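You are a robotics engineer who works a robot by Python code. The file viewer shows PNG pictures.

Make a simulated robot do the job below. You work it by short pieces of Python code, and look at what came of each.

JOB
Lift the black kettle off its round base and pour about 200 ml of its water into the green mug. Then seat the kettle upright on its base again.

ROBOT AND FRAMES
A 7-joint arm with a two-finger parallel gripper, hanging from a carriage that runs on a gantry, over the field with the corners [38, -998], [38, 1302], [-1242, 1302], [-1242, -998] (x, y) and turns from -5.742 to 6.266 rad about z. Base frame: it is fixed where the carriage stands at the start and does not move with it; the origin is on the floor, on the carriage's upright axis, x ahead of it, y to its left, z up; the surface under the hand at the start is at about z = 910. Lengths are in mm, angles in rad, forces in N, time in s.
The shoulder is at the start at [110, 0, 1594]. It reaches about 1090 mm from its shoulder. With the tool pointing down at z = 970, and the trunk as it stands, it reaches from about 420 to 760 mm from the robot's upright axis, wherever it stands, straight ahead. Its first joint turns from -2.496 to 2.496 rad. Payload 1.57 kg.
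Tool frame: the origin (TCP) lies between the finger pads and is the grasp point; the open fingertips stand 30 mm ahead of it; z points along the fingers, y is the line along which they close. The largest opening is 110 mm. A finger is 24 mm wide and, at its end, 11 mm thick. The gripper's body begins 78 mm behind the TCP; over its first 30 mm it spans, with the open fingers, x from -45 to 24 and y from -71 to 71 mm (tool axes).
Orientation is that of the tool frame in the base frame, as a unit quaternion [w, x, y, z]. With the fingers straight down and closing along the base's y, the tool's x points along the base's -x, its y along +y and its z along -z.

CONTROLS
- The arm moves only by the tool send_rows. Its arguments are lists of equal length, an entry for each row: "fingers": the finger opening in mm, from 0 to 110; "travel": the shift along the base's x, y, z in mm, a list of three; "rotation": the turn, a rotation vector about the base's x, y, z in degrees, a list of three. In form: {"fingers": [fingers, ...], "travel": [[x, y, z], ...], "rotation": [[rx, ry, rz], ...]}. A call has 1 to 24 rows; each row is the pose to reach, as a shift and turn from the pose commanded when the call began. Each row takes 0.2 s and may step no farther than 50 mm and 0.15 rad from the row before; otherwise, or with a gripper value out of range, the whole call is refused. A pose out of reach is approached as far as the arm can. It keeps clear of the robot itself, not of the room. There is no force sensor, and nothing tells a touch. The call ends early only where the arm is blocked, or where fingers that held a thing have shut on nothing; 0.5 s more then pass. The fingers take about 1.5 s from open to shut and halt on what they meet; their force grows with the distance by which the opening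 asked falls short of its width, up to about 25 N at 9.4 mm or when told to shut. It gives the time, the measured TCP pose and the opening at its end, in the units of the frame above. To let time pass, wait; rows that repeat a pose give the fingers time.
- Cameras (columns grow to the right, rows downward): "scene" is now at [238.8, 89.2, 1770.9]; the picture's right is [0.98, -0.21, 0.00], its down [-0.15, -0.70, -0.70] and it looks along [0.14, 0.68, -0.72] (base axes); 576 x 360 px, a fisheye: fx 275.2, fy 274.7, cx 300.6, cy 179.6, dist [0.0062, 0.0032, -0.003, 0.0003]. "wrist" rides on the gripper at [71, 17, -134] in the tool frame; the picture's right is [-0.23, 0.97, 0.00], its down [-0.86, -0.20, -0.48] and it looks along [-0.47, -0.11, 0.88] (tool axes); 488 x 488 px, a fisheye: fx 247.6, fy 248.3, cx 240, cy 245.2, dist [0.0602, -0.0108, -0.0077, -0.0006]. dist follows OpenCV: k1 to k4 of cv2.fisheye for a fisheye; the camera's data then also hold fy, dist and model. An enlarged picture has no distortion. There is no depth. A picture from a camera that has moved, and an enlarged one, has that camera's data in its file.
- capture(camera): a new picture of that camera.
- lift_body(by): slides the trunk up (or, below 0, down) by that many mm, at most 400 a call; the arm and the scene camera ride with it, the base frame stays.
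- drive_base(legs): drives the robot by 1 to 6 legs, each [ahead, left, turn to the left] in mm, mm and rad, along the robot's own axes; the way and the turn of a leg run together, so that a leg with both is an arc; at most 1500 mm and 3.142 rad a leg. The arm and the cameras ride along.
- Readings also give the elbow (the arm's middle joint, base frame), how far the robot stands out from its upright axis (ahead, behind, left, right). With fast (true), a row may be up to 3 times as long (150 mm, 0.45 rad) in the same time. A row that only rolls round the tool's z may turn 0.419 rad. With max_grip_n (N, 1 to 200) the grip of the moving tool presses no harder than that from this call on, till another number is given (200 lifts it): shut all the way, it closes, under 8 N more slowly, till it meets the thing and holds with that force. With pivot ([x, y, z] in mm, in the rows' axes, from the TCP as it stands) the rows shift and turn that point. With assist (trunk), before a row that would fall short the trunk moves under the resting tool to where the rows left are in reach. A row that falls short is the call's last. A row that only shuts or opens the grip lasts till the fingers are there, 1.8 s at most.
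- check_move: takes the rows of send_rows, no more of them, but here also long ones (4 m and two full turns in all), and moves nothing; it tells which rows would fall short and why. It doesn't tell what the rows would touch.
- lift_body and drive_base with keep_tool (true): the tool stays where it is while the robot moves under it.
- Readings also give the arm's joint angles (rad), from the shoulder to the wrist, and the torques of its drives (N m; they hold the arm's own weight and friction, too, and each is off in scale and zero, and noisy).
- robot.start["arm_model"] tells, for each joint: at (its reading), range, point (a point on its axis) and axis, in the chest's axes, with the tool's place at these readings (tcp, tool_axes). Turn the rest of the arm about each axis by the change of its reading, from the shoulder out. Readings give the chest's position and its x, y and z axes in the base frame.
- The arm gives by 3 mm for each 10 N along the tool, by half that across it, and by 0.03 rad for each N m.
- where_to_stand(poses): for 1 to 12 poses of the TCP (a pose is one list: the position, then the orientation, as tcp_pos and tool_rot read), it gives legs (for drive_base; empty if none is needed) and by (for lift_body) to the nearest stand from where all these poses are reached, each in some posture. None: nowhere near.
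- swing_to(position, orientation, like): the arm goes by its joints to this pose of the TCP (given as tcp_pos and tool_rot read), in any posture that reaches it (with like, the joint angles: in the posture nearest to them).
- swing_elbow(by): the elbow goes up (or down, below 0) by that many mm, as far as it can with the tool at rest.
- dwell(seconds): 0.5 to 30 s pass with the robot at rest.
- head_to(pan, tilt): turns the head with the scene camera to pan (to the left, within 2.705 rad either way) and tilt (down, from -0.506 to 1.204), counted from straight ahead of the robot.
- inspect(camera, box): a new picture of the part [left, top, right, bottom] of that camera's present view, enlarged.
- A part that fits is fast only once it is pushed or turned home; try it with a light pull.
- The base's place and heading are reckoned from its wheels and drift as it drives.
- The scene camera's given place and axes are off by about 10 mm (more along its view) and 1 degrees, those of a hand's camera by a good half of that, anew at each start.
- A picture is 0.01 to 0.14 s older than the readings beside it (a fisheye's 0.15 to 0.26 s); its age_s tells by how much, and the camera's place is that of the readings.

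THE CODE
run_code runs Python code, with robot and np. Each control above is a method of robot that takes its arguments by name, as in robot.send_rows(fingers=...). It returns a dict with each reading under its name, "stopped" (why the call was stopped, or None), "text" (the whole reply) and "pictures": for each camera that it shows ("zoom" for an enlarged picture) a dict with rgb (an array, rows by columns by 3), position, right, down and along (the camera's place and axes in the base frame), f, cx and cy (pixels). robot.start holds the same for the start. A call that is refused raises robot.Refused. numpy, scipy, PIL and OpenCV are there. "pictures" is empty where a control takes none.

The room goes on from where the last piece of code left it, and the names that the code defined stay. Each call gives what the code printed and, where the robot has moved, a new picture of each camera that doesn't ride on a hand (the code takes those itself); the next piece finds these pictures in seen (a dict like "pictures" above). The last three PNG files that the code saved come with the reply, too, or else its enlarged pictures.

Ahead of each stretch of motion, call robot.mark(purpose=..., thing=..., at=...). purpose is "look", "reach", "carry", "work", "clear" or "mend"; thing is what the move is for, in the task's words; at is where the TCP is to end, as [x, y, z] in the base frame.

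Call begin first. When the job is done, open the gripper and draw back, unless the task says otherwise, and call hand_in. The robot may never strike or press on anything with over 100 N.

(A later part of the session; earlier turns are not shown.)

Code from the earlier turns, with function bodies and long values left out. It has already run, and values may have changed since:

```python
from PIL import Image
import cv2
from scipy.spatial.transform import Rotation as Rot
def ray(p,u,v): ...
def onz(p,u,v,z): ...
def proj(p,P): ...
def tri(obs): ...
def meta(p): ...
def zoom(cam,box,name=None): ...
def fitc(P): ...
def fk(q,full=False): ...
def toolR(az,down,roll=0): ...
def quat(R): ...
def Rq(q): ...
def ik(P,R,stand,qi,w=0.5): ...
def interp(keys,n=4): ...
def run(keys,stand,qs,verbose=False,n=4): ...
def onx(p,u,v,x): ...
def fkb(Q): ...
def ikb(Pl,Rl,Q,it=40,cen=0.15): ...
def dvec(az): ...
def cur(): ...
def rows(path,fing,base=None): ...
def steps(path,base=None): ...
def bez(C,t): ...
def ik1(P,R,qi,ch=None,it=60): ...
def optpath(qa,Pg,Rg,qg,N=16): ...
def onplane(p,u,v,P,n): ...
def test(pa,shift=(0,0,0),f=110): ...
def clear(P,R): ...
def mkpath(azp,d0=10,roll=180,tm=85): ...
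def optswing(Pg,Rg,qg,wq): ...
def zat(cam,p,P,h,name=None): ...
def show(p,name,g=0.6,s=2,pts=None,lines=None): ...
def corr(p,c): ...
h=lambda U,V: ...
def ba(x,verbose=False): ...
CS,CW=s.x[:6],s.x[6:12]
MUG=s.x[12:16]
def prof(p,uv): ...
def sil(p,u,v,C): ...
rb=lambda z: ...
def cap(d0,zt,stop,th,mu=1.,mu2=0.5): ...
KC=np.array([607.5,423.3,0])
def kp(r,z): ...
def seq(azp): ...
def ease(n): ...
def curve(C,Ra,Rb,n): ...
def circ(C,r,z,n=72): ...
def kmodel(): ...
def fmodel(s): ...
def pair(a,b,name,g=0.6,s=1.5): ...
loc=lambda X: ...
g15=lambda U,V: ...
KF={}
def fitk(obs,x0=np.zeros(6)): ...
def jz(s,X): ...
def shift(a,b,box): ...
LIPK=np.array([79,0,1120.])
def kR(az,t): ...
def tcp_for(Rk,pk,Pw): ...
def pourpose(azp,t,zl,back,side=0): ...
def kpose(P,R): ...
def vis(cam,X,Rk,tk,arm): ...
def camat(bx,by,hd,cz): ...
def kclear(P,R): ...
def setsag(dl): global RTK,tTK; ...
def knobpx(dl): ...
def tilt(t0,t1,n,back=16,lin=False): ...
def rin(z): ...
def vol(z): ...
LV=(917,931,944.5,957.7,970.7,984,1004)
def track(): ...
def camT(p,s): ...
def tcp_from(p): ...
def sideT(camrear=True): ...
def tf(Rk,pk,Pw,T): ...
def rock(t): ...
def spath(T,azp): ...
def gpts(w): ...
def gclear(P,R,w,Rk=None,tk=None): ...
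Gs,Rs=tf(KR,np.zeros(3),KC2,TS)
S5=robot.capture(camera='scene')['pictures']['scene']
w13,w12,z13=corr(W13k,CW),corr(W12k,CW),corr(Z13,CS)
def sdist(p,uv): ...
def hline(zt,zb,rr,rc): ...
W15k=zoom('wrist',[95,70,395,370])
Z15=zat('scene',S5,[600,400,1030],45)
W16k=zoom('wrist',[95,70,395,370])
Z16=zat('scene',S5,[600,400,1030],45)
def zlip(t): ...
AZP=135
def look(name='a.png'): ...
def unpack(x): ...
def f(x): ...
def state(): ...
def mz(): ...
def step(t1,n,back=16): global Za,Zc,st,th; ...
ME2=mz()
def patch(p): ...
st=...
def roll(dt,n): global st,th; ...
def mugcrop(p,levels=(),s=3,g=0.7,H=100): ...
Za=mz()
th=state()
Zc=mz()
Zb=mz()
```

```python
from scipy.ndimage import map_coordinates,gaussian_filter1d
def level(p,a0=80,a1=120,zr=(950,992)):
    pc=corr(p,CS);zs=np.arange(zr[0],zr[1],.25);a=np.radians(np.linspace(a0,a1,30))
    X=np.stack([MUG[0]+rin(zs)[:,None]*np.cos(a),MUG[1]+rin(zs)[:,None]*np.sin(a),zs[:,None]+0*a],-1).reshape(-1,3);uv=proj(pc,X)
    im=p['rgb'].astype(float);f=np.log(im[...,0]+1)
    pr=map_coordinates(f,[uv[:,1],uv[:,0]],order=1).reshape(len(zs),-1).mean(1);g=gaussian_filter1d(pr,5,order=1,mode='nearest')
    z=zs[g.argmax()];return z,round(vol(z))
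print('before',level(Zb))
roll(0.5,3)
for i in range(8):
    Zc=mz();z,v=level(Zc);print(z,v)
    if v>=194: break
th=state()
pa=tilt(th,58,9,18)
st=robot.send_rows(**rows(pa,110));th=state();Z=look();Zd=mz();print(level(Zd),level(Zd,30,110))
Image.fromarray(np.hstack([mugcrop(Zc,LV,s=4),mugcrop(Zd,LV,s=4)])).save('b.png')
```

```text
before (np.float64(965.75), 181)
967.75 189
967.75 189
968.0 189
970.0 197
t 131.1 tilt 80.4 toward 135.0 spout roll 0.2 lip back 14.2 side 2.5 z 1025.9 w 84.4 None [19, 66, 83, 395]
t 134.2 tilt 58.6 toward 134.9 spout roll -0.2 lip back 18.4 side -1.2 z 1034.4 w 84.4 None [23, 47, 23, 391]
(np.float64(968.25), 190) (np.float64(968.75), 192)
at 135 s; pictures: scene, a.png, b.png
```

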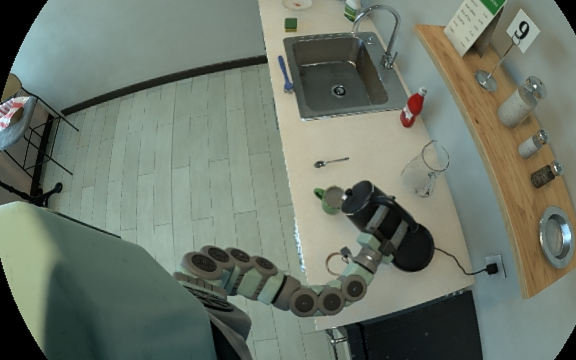

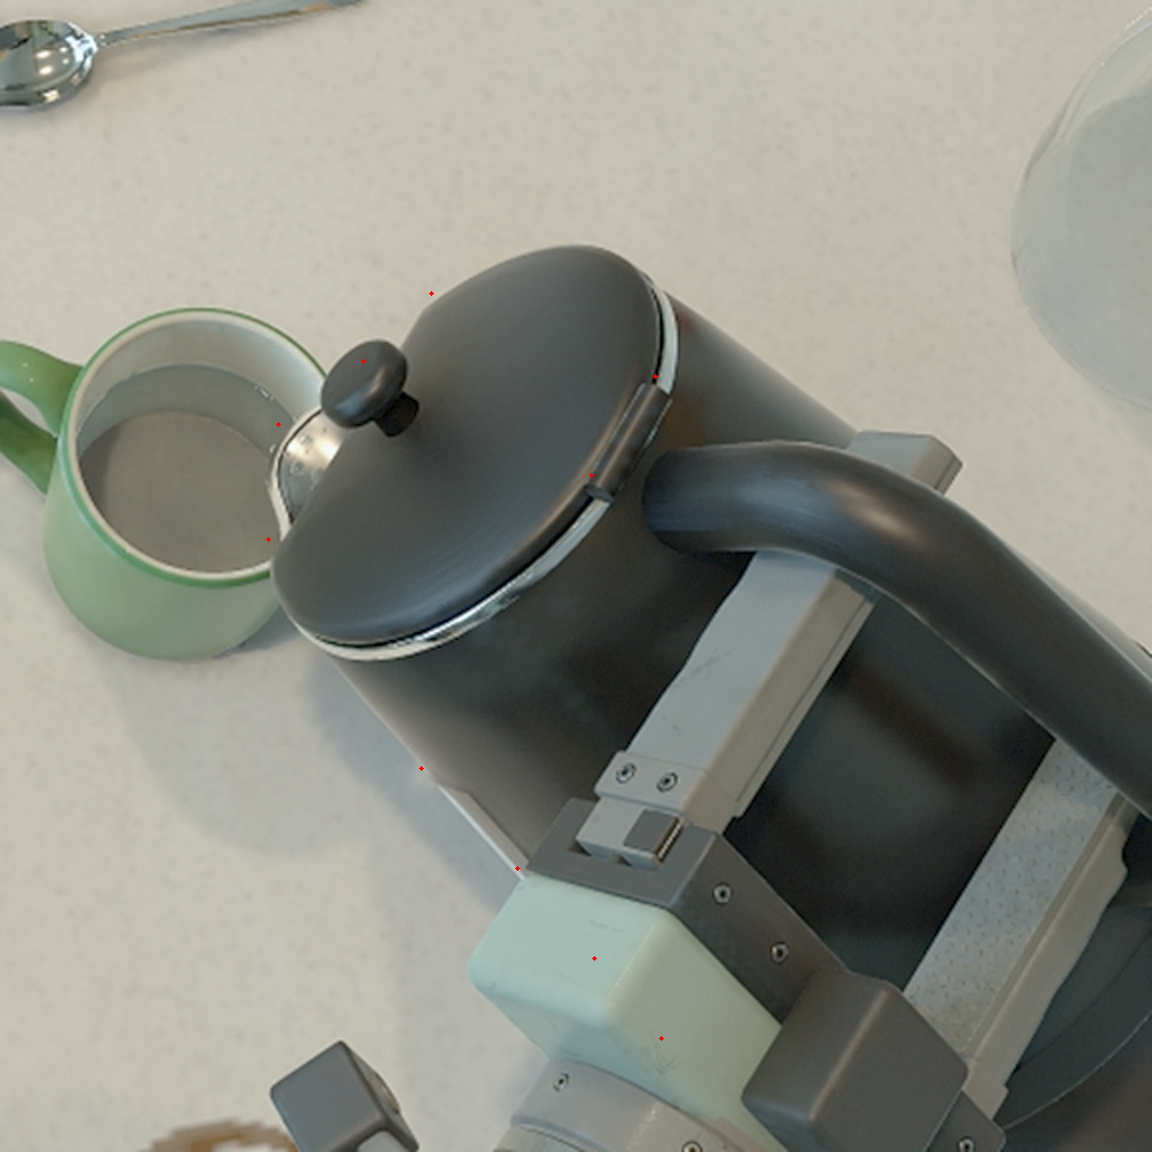

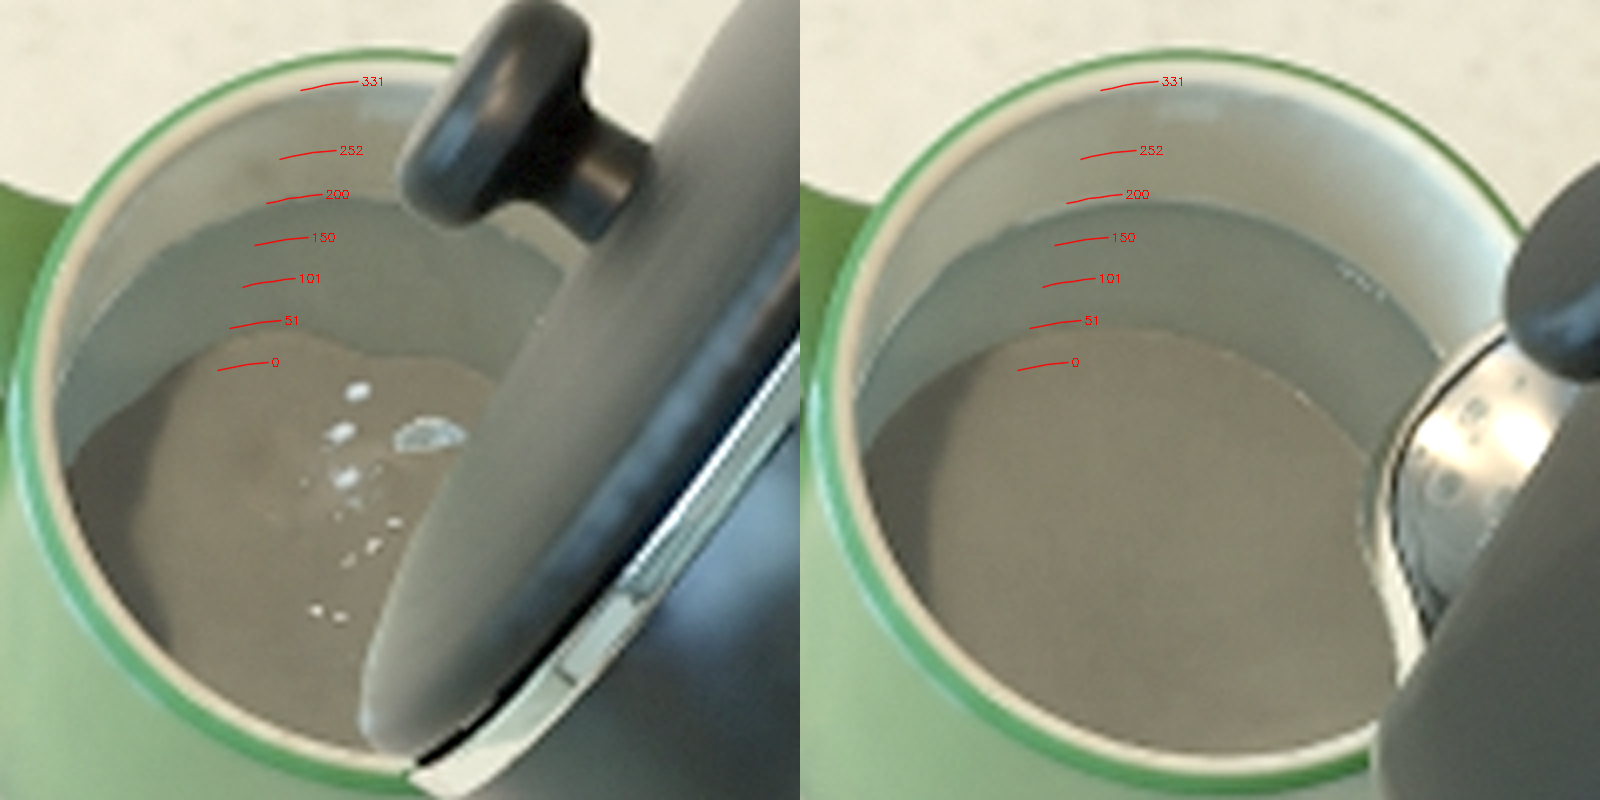

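```python
def floorz(p):
    pc=corr(p,CS);zs=np.arange(900,935,.25);a=np.radians(np.linspace(30,100,30))
    X=np.stack([MUG[0]+rin(zs)[:,None]*np.cos(a),MUG[1]+rin(zs)[:,None]*np.sin(a),zs[:,None]+0*a],-1).reshape(-1,3);uv=proj(pc,X)
    im=p['rgb'].astype(float);f=np.log(im[...,0]+1)-np.log(im[...,1]+1)
    pr=map_coordinates(f,[uv[:,1],uv[:,0]],order=1).reshape(len(zs),-1).mean(1);return zs[gaussian_filter1d(pr,5,order=1,mode='nearest').argmin()]
zf=floorz(ME2);zl=level(Zd,30,100)[0];print('floor',zf,'level',zl,'ml',vol(917+zl-zf))
P0,Ra=cur();P1,R1=tcp_for(kR(90,-1.2),np.array([0,0,928.]),KC+[0,2,928+30])
pa=curve([P0,P0+[25,-50,22],P1+[-30,10,50],P1],Ra,R1,20)
cl=np.min([kclear(*a) for a in pa],0);c=test(pa,f=110);print(P1,steps(pa),cl,c)
if c.startswith('every') and cl.min()>12 and vol(917+zl-zf)>185:
    robot.mark(purpose='carry',thing='black kettle',at=[float(a) for a in P1-[0,0,30]])
    st=robot.send_rows(**rows(pa,110));print(st['text'])
    Z20=zat('scene',S5,[600,400,1030],45);W20k=zoom('wrist',[95,70,395,370]);pair(W16k,W20k,'b.png');pair(Z16,Z20,'a.png')
```

```text
floor 916.25 level 968.75 ml 195.2350097319107
[ 608.209  334.505 1063.233] (np.float64(20.54193145916367), 0.09576858831977035) [ 25  19  23 391] every row is in reach
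time_s: 141.7
tcp_pos: [609.3, 333.3, 1062.3]
tool_rot: [0.49, 0.515, 0.496, 0.499]
gripper_width: 84.1
joint angles: [0.833, -0.126, -0.346, 0.346, 1.342, -0.274, -0.691]
joint torques: [-1.11, 13.88, -22.39, 11.09, 4.59, -8.86, 0.9]
elbow: [178.8, 443.9, 1166.4]
joints allow a turn about the tool's z of: [3.665, -2.269]
trunk travel left (down, up): [-545.0, 50.0]
robot x, y, heading: [-31.4, 327.5, 0.002]
stands out: [675.0, 140.0, 209.0, 107.0]
chest position: [-35.6, 324.9, 1607.2]
chest axes: [[1.0, -0.0024, -0.0008], [0.0024, 1.0, -0.0001], [0.0008, 0.0001, 1.0]]
head pan, tilt: [1.363, 1.199]
at 142 s; pictures: scene, b.png, a.png
```

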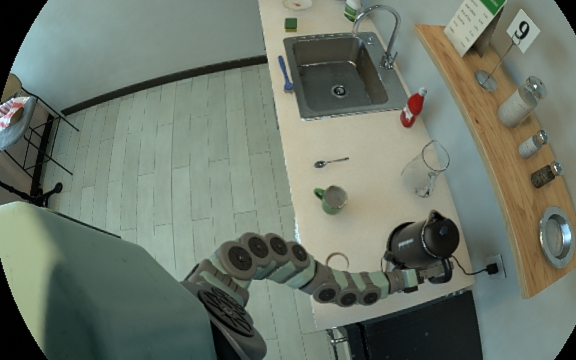

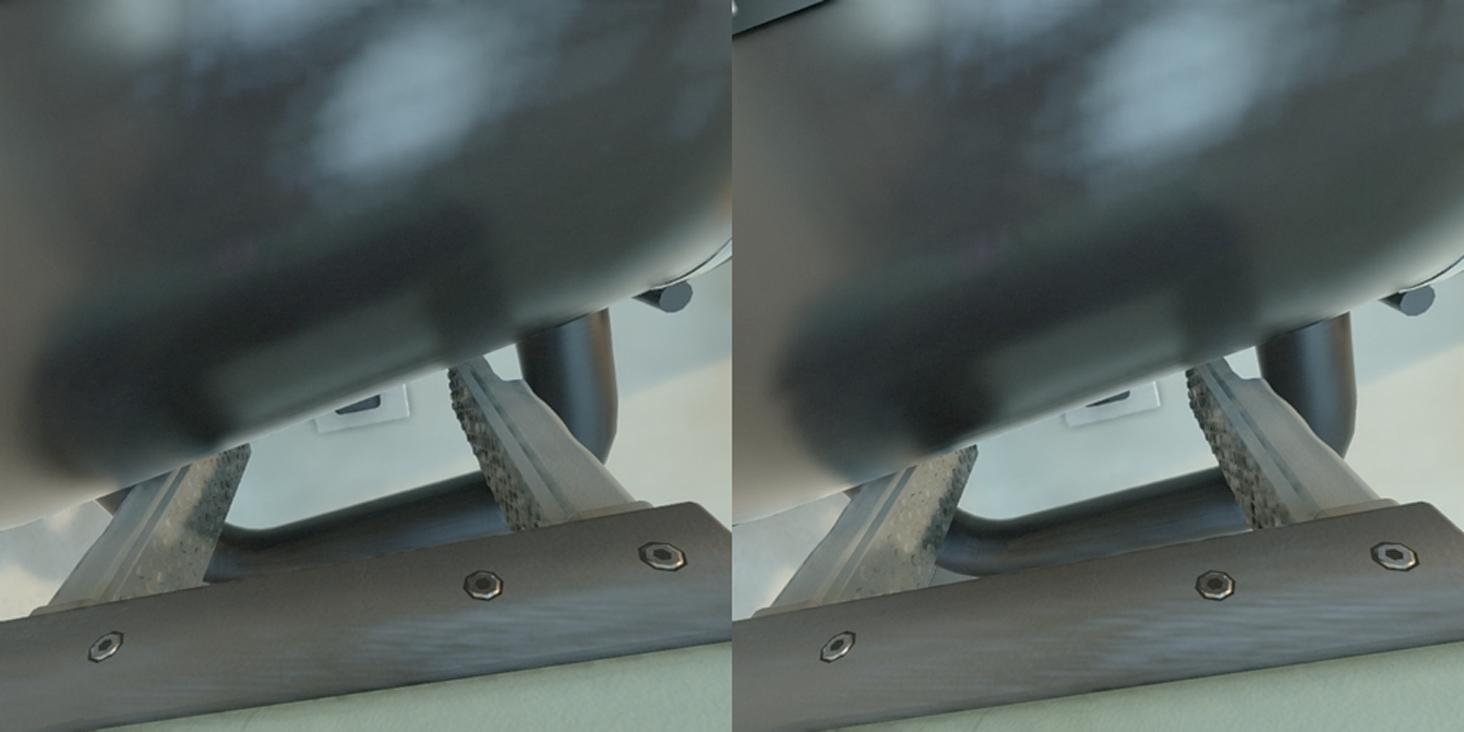

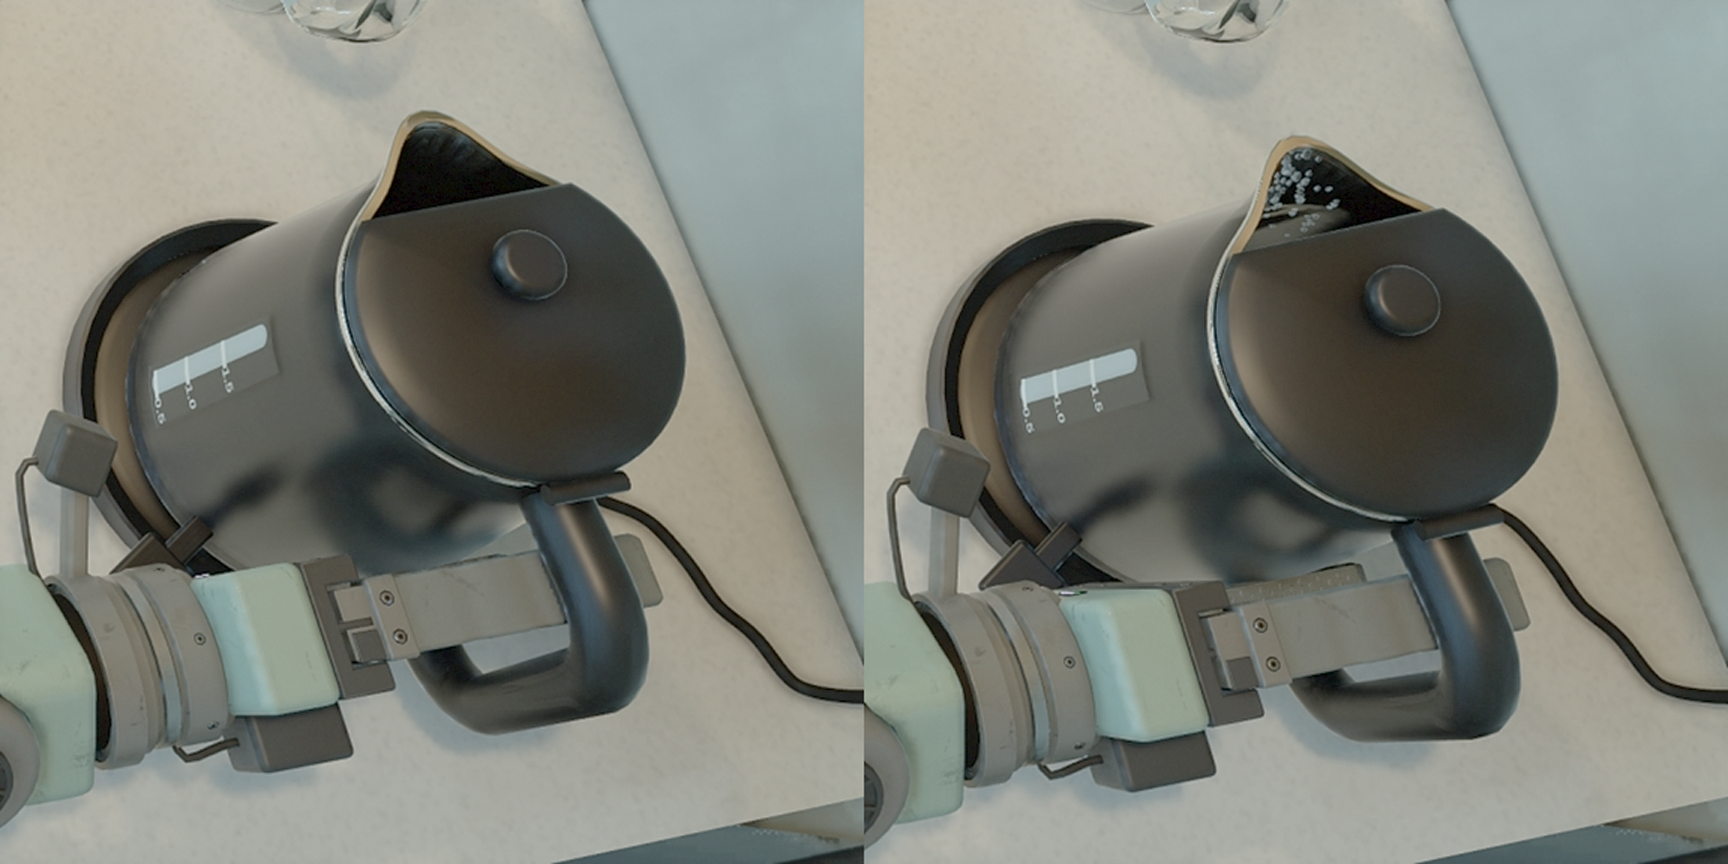

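```python
z15,z20=corr(Z15,CS),corr(Z20,CS)
a15=dict(spout=(401,131),lidL=(337,240),lidR=(541,205),knob=(499,289),hingeL=(505,509),hingeR=(582,494),m15=(195,352),m10=(157,362),m05=(125,371))
a20=dict(spout=(1294,136),lidL=(1235,254),lidR=(1442,208),knob=(1403,300),hingeL=(1424,532),hingeR=(1502,514),m15=(1093,373),m10=(1055,383),m05=(1023,392))
for k in a15:
    zz=KF[k][2];A=onz(z15,*g15(*a15[k]),zz);B=onz(z20,*g15(a20[k][0]-864,a20[k][1]),zz+27.5);print(k,(B-A)[:2],'centre seated',(A-kR(89.6,0)@KF[k])[:2])
print('rim',fitc([onz(z20,*g15(U-864,V),930) for U,V in [(1150,225),(1100,220),(1040,232),(990,265),(955,320),(945,380),(950,420)]]))
print('rim',fitc([onz(z13,*h(*a),930) for a in [(325,295),(260,298),(190,335),(130,415),(103,520),(115,610),(290,795),(560,755),(586,718)]]),fitc([onz(z13,*h(*a),910) for a in [(130,378),(95,440),(80,520),(92,610),(125,680)]]))
```

```text
spout [-6.172 -8.593] centre seated [609.833 427.101]
lidL [ -4.268 -10.561] centre seated [607.135 426.613]
lidR [-4.814 -6.884] centre seated [609.4   426.171]
knob [-4.384 -8.487] centre seated [609.045 426.832]
hingeL [  0.231 -10.134] centre seated [608.71  427.183]
hingeR [-0.222 -9.28 ] centre seated [610.016 427.951]
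m15 [ -1.285 -12.837] centre seated [608.68  427.292]
m10 [ -0.2   -13.245] centre seated [608.753 427.867]
m05 [  0.748 -13.608] centre seated [608.728 427.81 ]
rim (array([608.827, 424.744]), np.float64(87.43928780116303), np.float64(0.19952131981701687))
rim (array([609.328, 421.74 ]), np.float64(90.0072922945721), np.float64(0.9356970229099607)) (array([610.094, 420.485]), np.float64(92.82647455214246), np.float64(0.1661104504443387))
at 142 s; pictures: none, as the robot has not moved
```

```python
n=8;tt=ease(n);ts=np.minimum(1,tt*2.2)
st=robot.send_rows(fingers=[110]*n,travel=[[0,float(6.5*s),float(-30*t)] for s,t in zip(ts,tt)],rotation=[[float(-0.7*t),float(1.3*s),0] for s,t in zip(ts,tt)]);print(st['text'])
Z21=zat('scene',S5,[600,400,1030],45);W21k=zoom('wrist',[95,70,395,370]);pair(W15k,W21k,'b.png');pair(Z15,Z21,'a.png')
```

```text
time_s: 146.1
tcp_pos: [611.0, 338.3, 1034.7]
tool_rot: [0.48, 0.526, 0.501, 0.493]
gripper_width: 84.2
joint angles: [0.894, -0.12, -0.332, 0.314, 1.388, -0.272, -0.775]
joint torques: [-1.64, 4.09, -15.45, 3.25, 2.14, -6.06, 0.08]
elbow: [183.0, 442.6, 1160.8]
joints allow a turn about the tool's z of: [3.84, -2.094]
trunk travel left (down, up): [-545.0, 50.0]
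robot x, y, heading: [-31.3, 327.4, 0.002]
stands out: [678.0, 140.0, 203.0, 107.0]
chest position: [-35.2, 324.8, 1607.4]
chest axes: [[1.0, -0.0025, -0.0003], [0.0025, 1.0, -0.0003], [0.0003, 0.0003, 1.0]]
head pan, tilt: [1.363, 1.199]
at 147 s; pictures: scene, b.png, a.png
```

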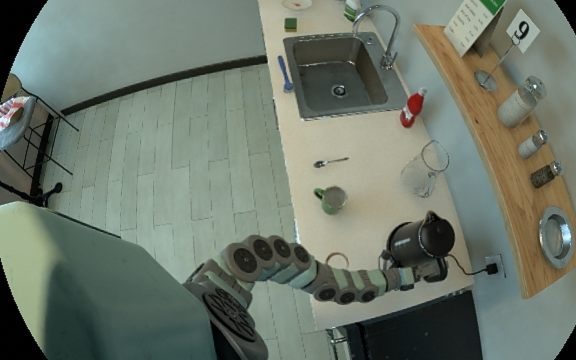

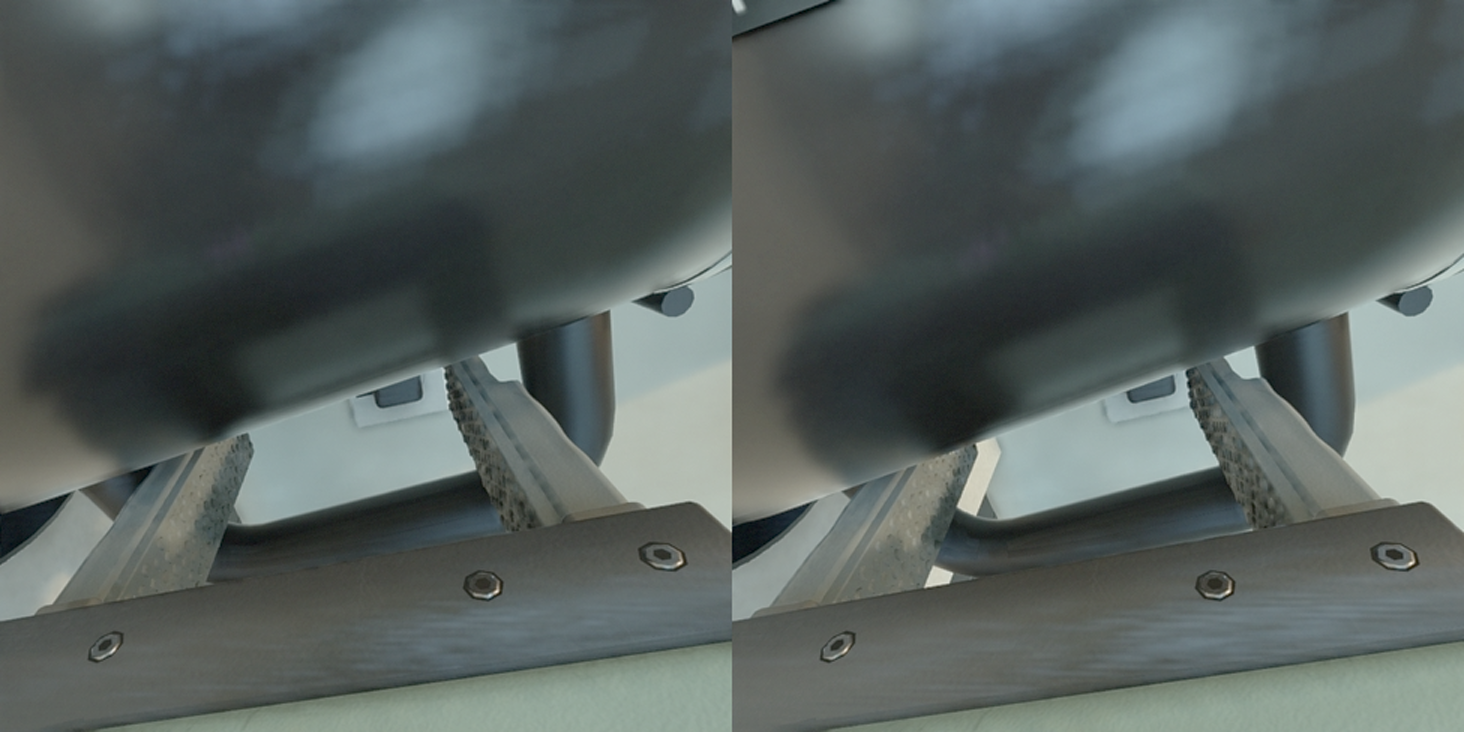

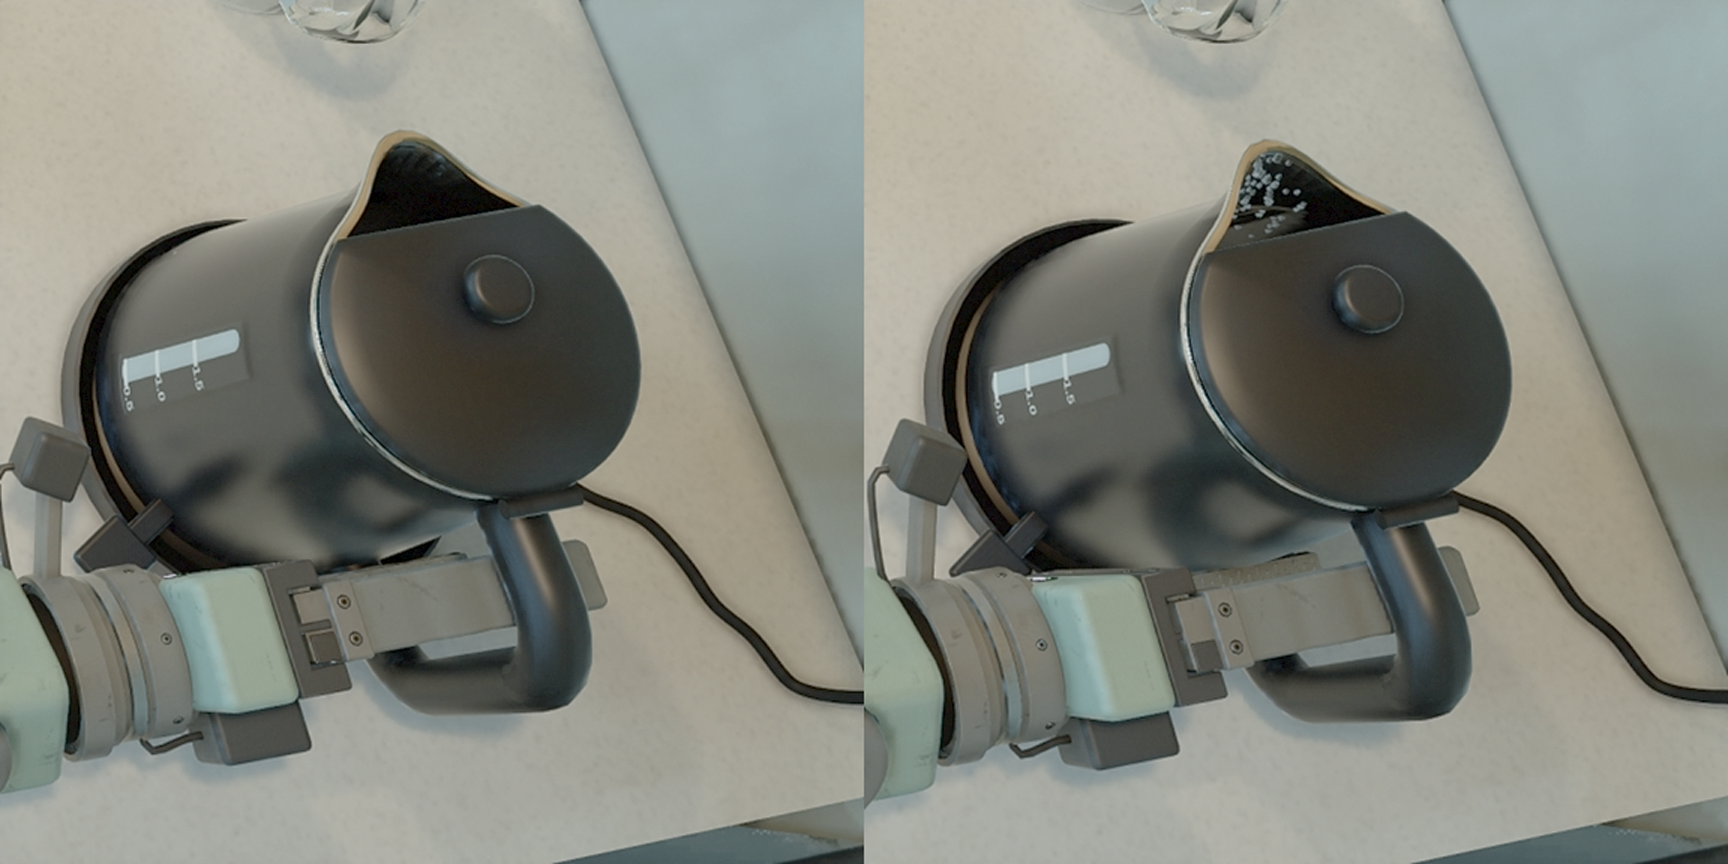

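```python
st=robot.send_rows(fingers=[110,110],travel=[[-1.5,0,-1],[-2,0,-2.5]],rotation=[[0,0,0]]*2);print(st['time_s'],st['tcp_pos'],st['joint torques'])
robot.mark(purpose='clear',thing='black kettle',at=[470,320,1070])
st=robot.send_rows(fingers=[56],travel=[[0,0,0]],rotation=[[0,0,0]]);print(st['time_s'],st['gripper_width'],st['tcp_pos'],st['joint torques'],st['stopped'])
Z22=zat('scene',S5,[600,400,1030],45);W22k=zoom('wrist',[95,70,395,370])
if st['gripper_width']<62 and st['stopped'] is None:
    P0,Ra=cur();n=10
    pa=curve([P0,P0+[-55,-3,1],P0+[-110,-3,2],[470,320,1070]],Ra,Rs,n)
    fg=[float(56+54*np.clip((P0[0]-P[0]-70)/60,0,1)) for P,R in pa]
    cl=[gclear(P,R,f_,kR(91.5,0),np.array([607.,425.5,0])) for (P,R),f_ in zip(pa,fg)];c=robot.check_move(**rows(pa,fg))['text'];print(cl,c)
    if c.startswith('every'):
        st=robot.send_rows(**rows(pa,fg));print(st['text'])
Z23=zat('scene',S5,[600,400,1030],45);pair(Z22,Z23,'a.png')
W23=robot.capture(camera='wrist')['pictures']['wrist'];show(W23,'b.png')
```

```text
149.0 [610.4, 340.3, 1032.5] [-0.94, -1.72, -7.96, -2.33, 0.9, -0.69, 0.33]
150.3 55.8 [607.9, 340.3, 1032.3] [-0.41, 2.21, -10.5, 2.47, 1.41, -1.12, 0.0] None
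[[14, 0, 16, 54], [13, 0, 16, 54], [13, 0, 16, 55], [25, 6, 28, 56], [42, 17, 39, 59], [58, 31, 39, 64], [75, 46, 42, 71], [88, 57, 47, 77], [97, 66, 54, 83], [99, 69, 58, 86]] every row is in reach
time_s: 153.4
tcp_pos: [471.3, 319.3, 1069.7]
tool_rot: [0.502, 0.505, 0.495, 0.499]
gripper_width: 110.0
joint angles: [0.967, -0.23, -0.206, 0.442, 1.487, -0.374, -0.569]
joint torques: [-0.29, -0.77, -5.21, 3.35, 2.22, -0.89, 0.01]
elbow: [76.5, 473.2, 1170.5]
joints allow a turn about the tool's z of: [4.363, -2.443]
trunk travel left (down, up): [-545.0, 50.0]
robot x, y, heading: [-31.4, 327.5, 0.002]
stands out: [535.0, 140.0, 257.0, 106.0]
chest position: [-34.4, 324.2, 1606.9]
chest axes: [[1.0, -0.0024, 0.0], [0.0024, 1.0, 0.0], [0.0, 0.0, 1.0]]
head pan, tilt: [1.363, 1.199]
at 153 s; pictures: scene, a.png, b.png
```

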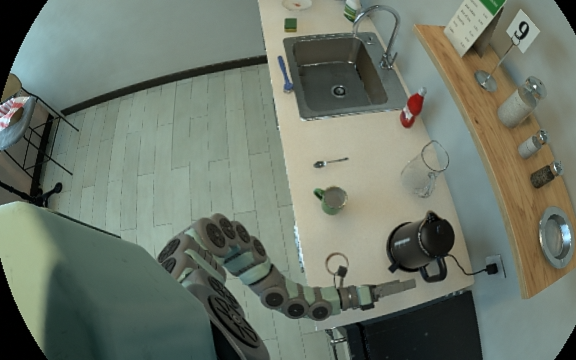

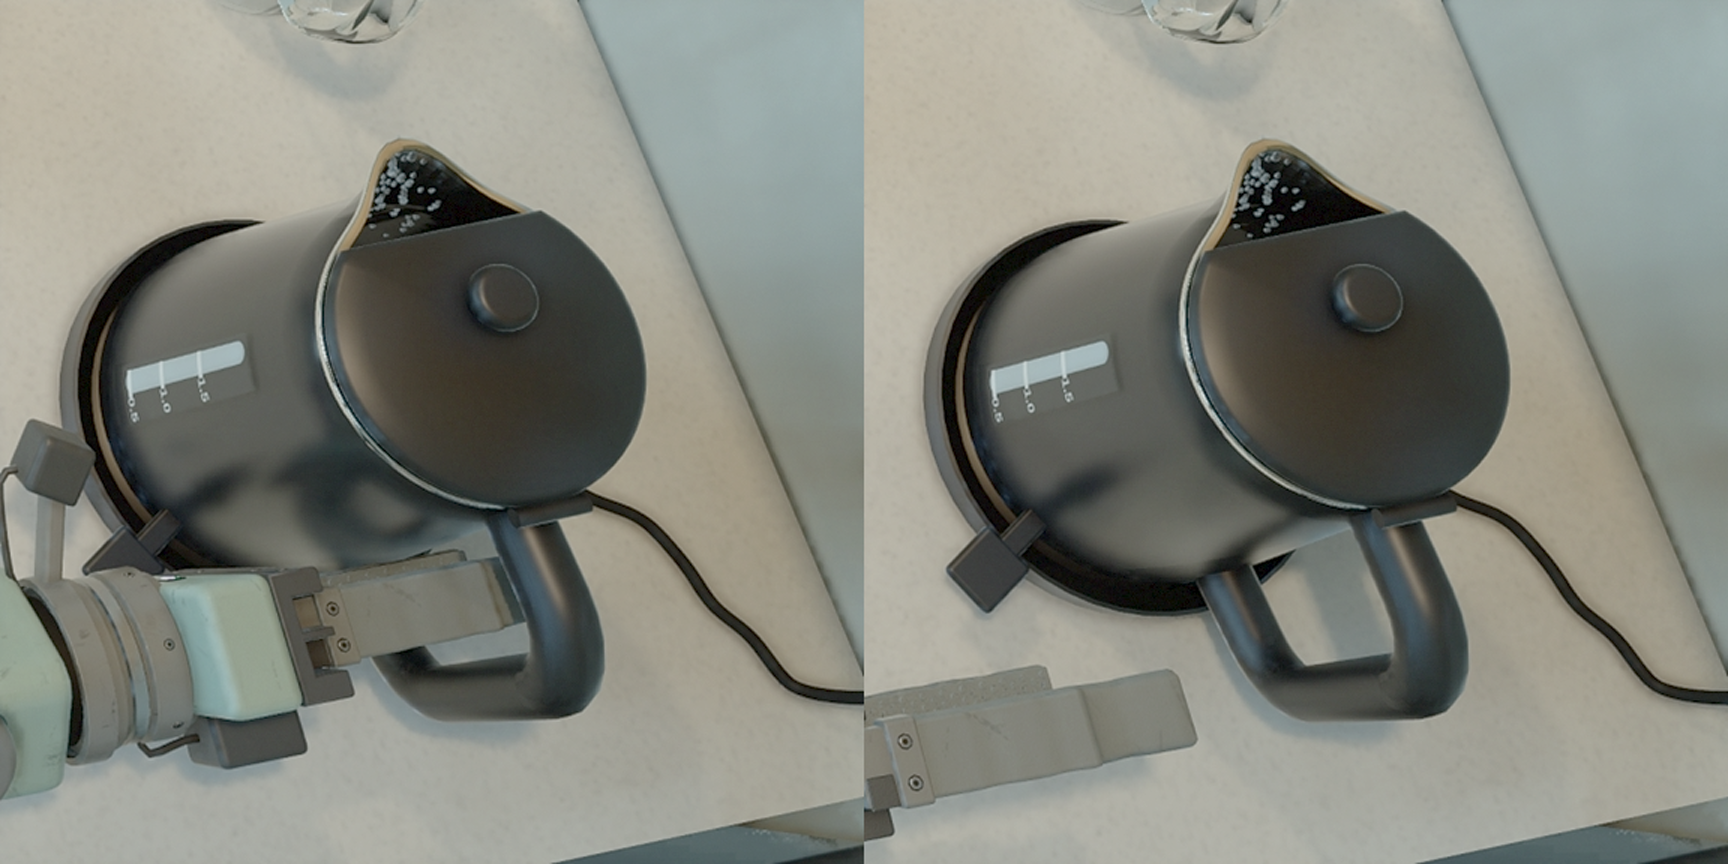

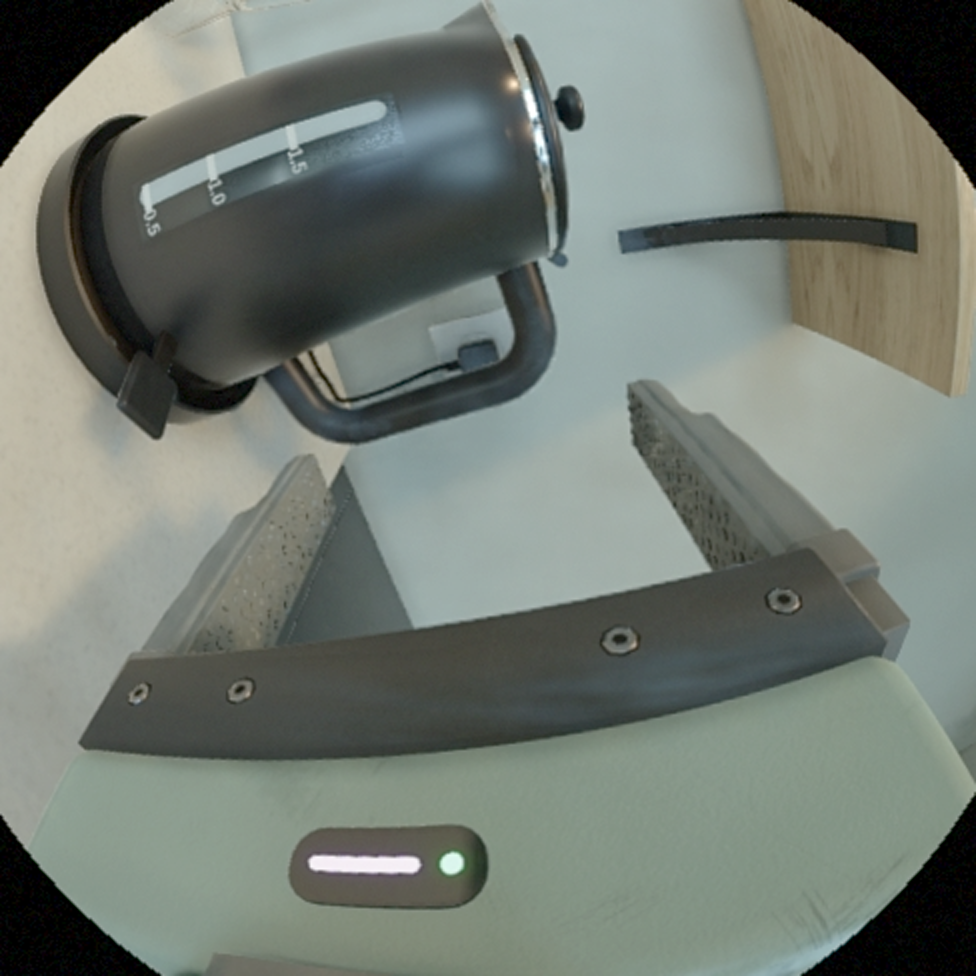

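```python
z23=corr(Z23,CS)
a13=dict(spout=(535,175),lidL=(449,321),lidR=(719,274),knob=(663,387),hingeL=(671,679),hingeR=(775,659),m15=(258,469),m10=(209,483),m05=(166,495),lev=(98,744),lev3=(146,797))
a23=dict(spout=(1265,138),lidL=(1206,251),lidR=(1406,211),knob=(1367,298),hingeL=(1379,519),hingeR=(1455,501),m15=(1064,363),m10=(1026,373),m05=(993,382),lev=(946,571),lev3=(984,611))
for k in a13:
    zz=KF[k][2];print(k,(onz(z13,*h(*a13[k]),zz)-kR(89.6,0)@KF[k])[:2],(onz(z23,*g15(a23[k][0]-864,a23[k][1]),zz)-kR(91.2,0)@KF[k])[:2])
Zd=mz();zl=level(Zd,30,100)[0];print(zl,vol(917+zl-zf))
Z=zat('scene',S5,[430,560,930],60);show(Z,'a.png',g=0.9)
Image.fromarray(mugcrop(Zd,LV,s=4,H=110)).save('b.png')
```

```text
spout [610.389 426.973] [611.72  424.399]
lidL [607.413 426.324] [609.373 423.29 ]
lidR [609.172 426.082] [610.789 422.701]
knob [608.723 426.473] [610.266 423.381]
hingeL [608.535 427.142] [609.896 423.493]
hingeR [610.213 427.843] [611.229 424.507]
m15 [608.573 427.466] [610.429 424.304]
m10 [609.104 427.741] [610.589 424.784]
m05 [608.969 427.703] [610.204 424.722]
lev [608.455 425.746] [609.222 422.856]
lev3 [606.288 426.284] [607.32  422.845]
969.25 197.16062622668983
at 153 s; pictures: a.png, b.png
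```

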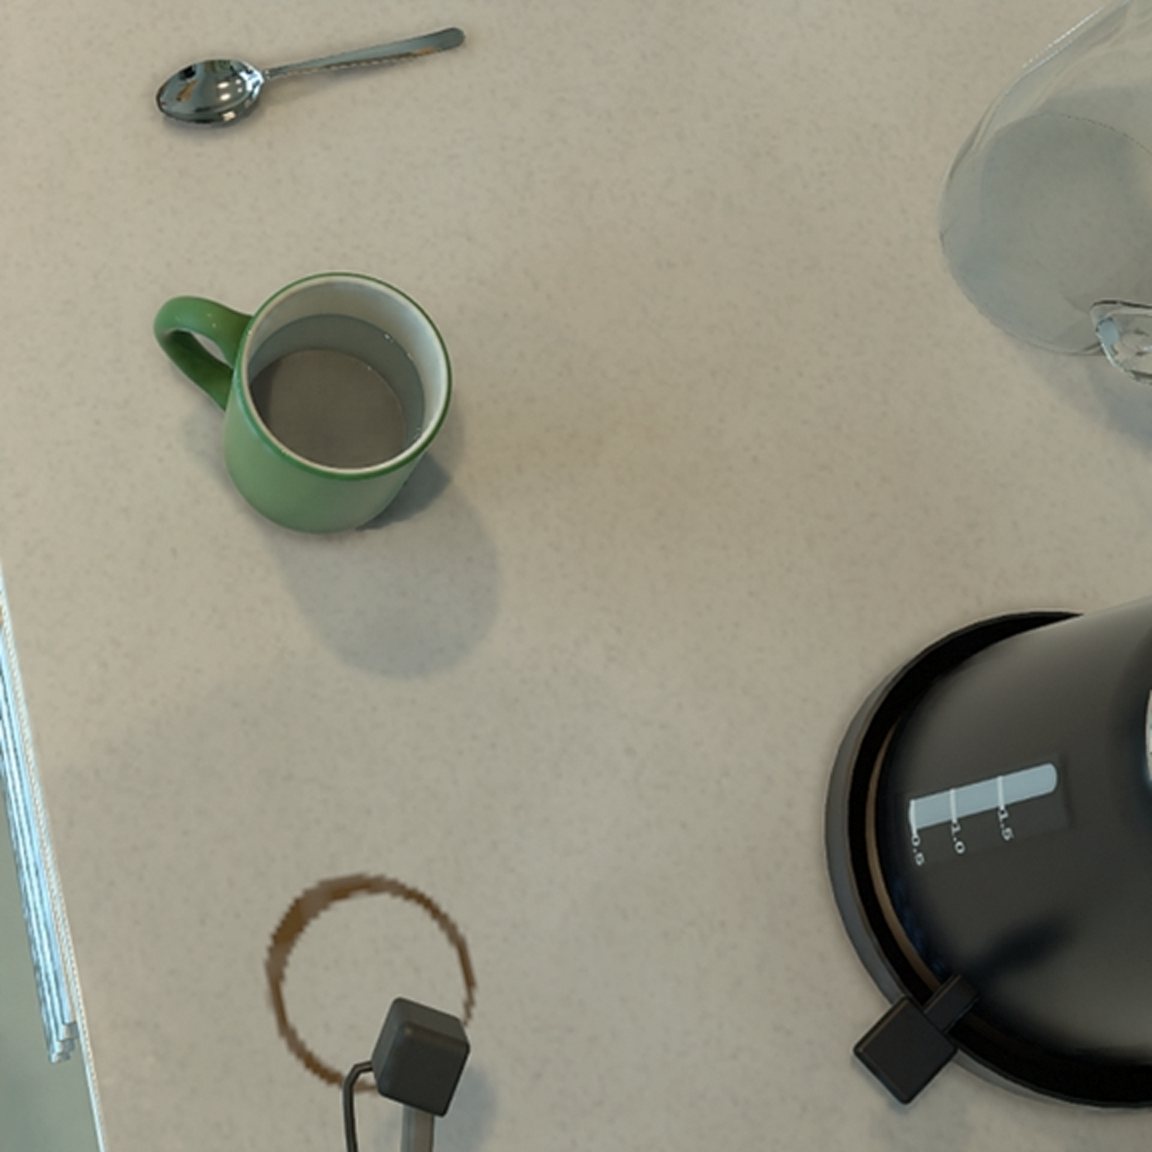

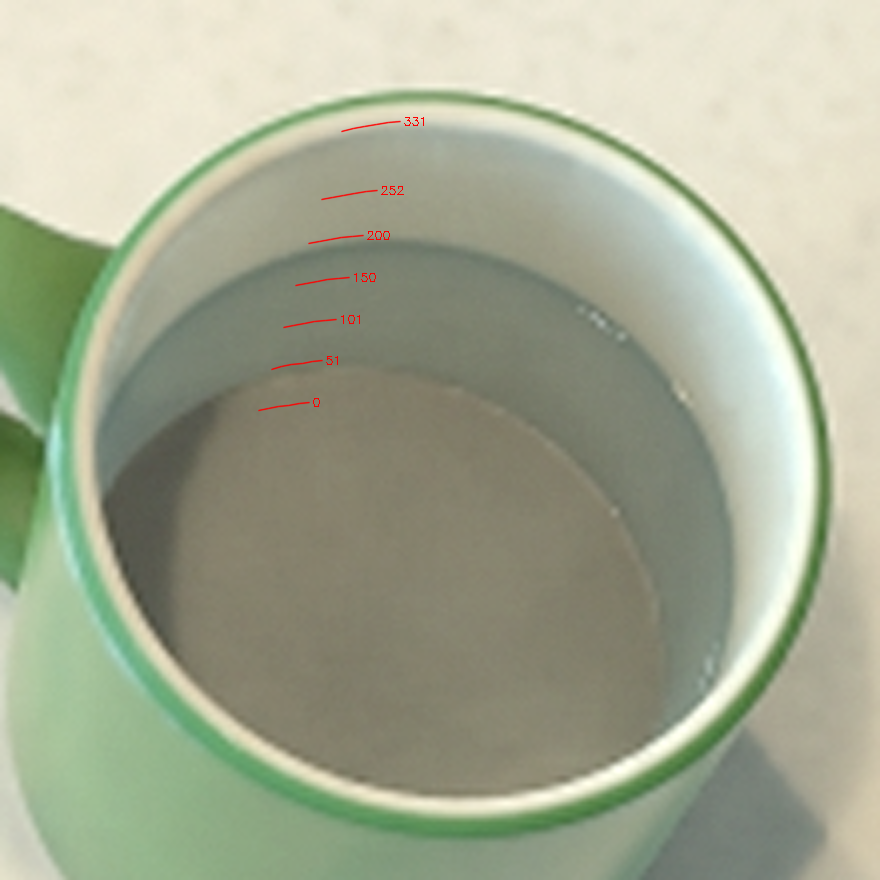

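Request:
hand_in()

```text
Handed in.
```

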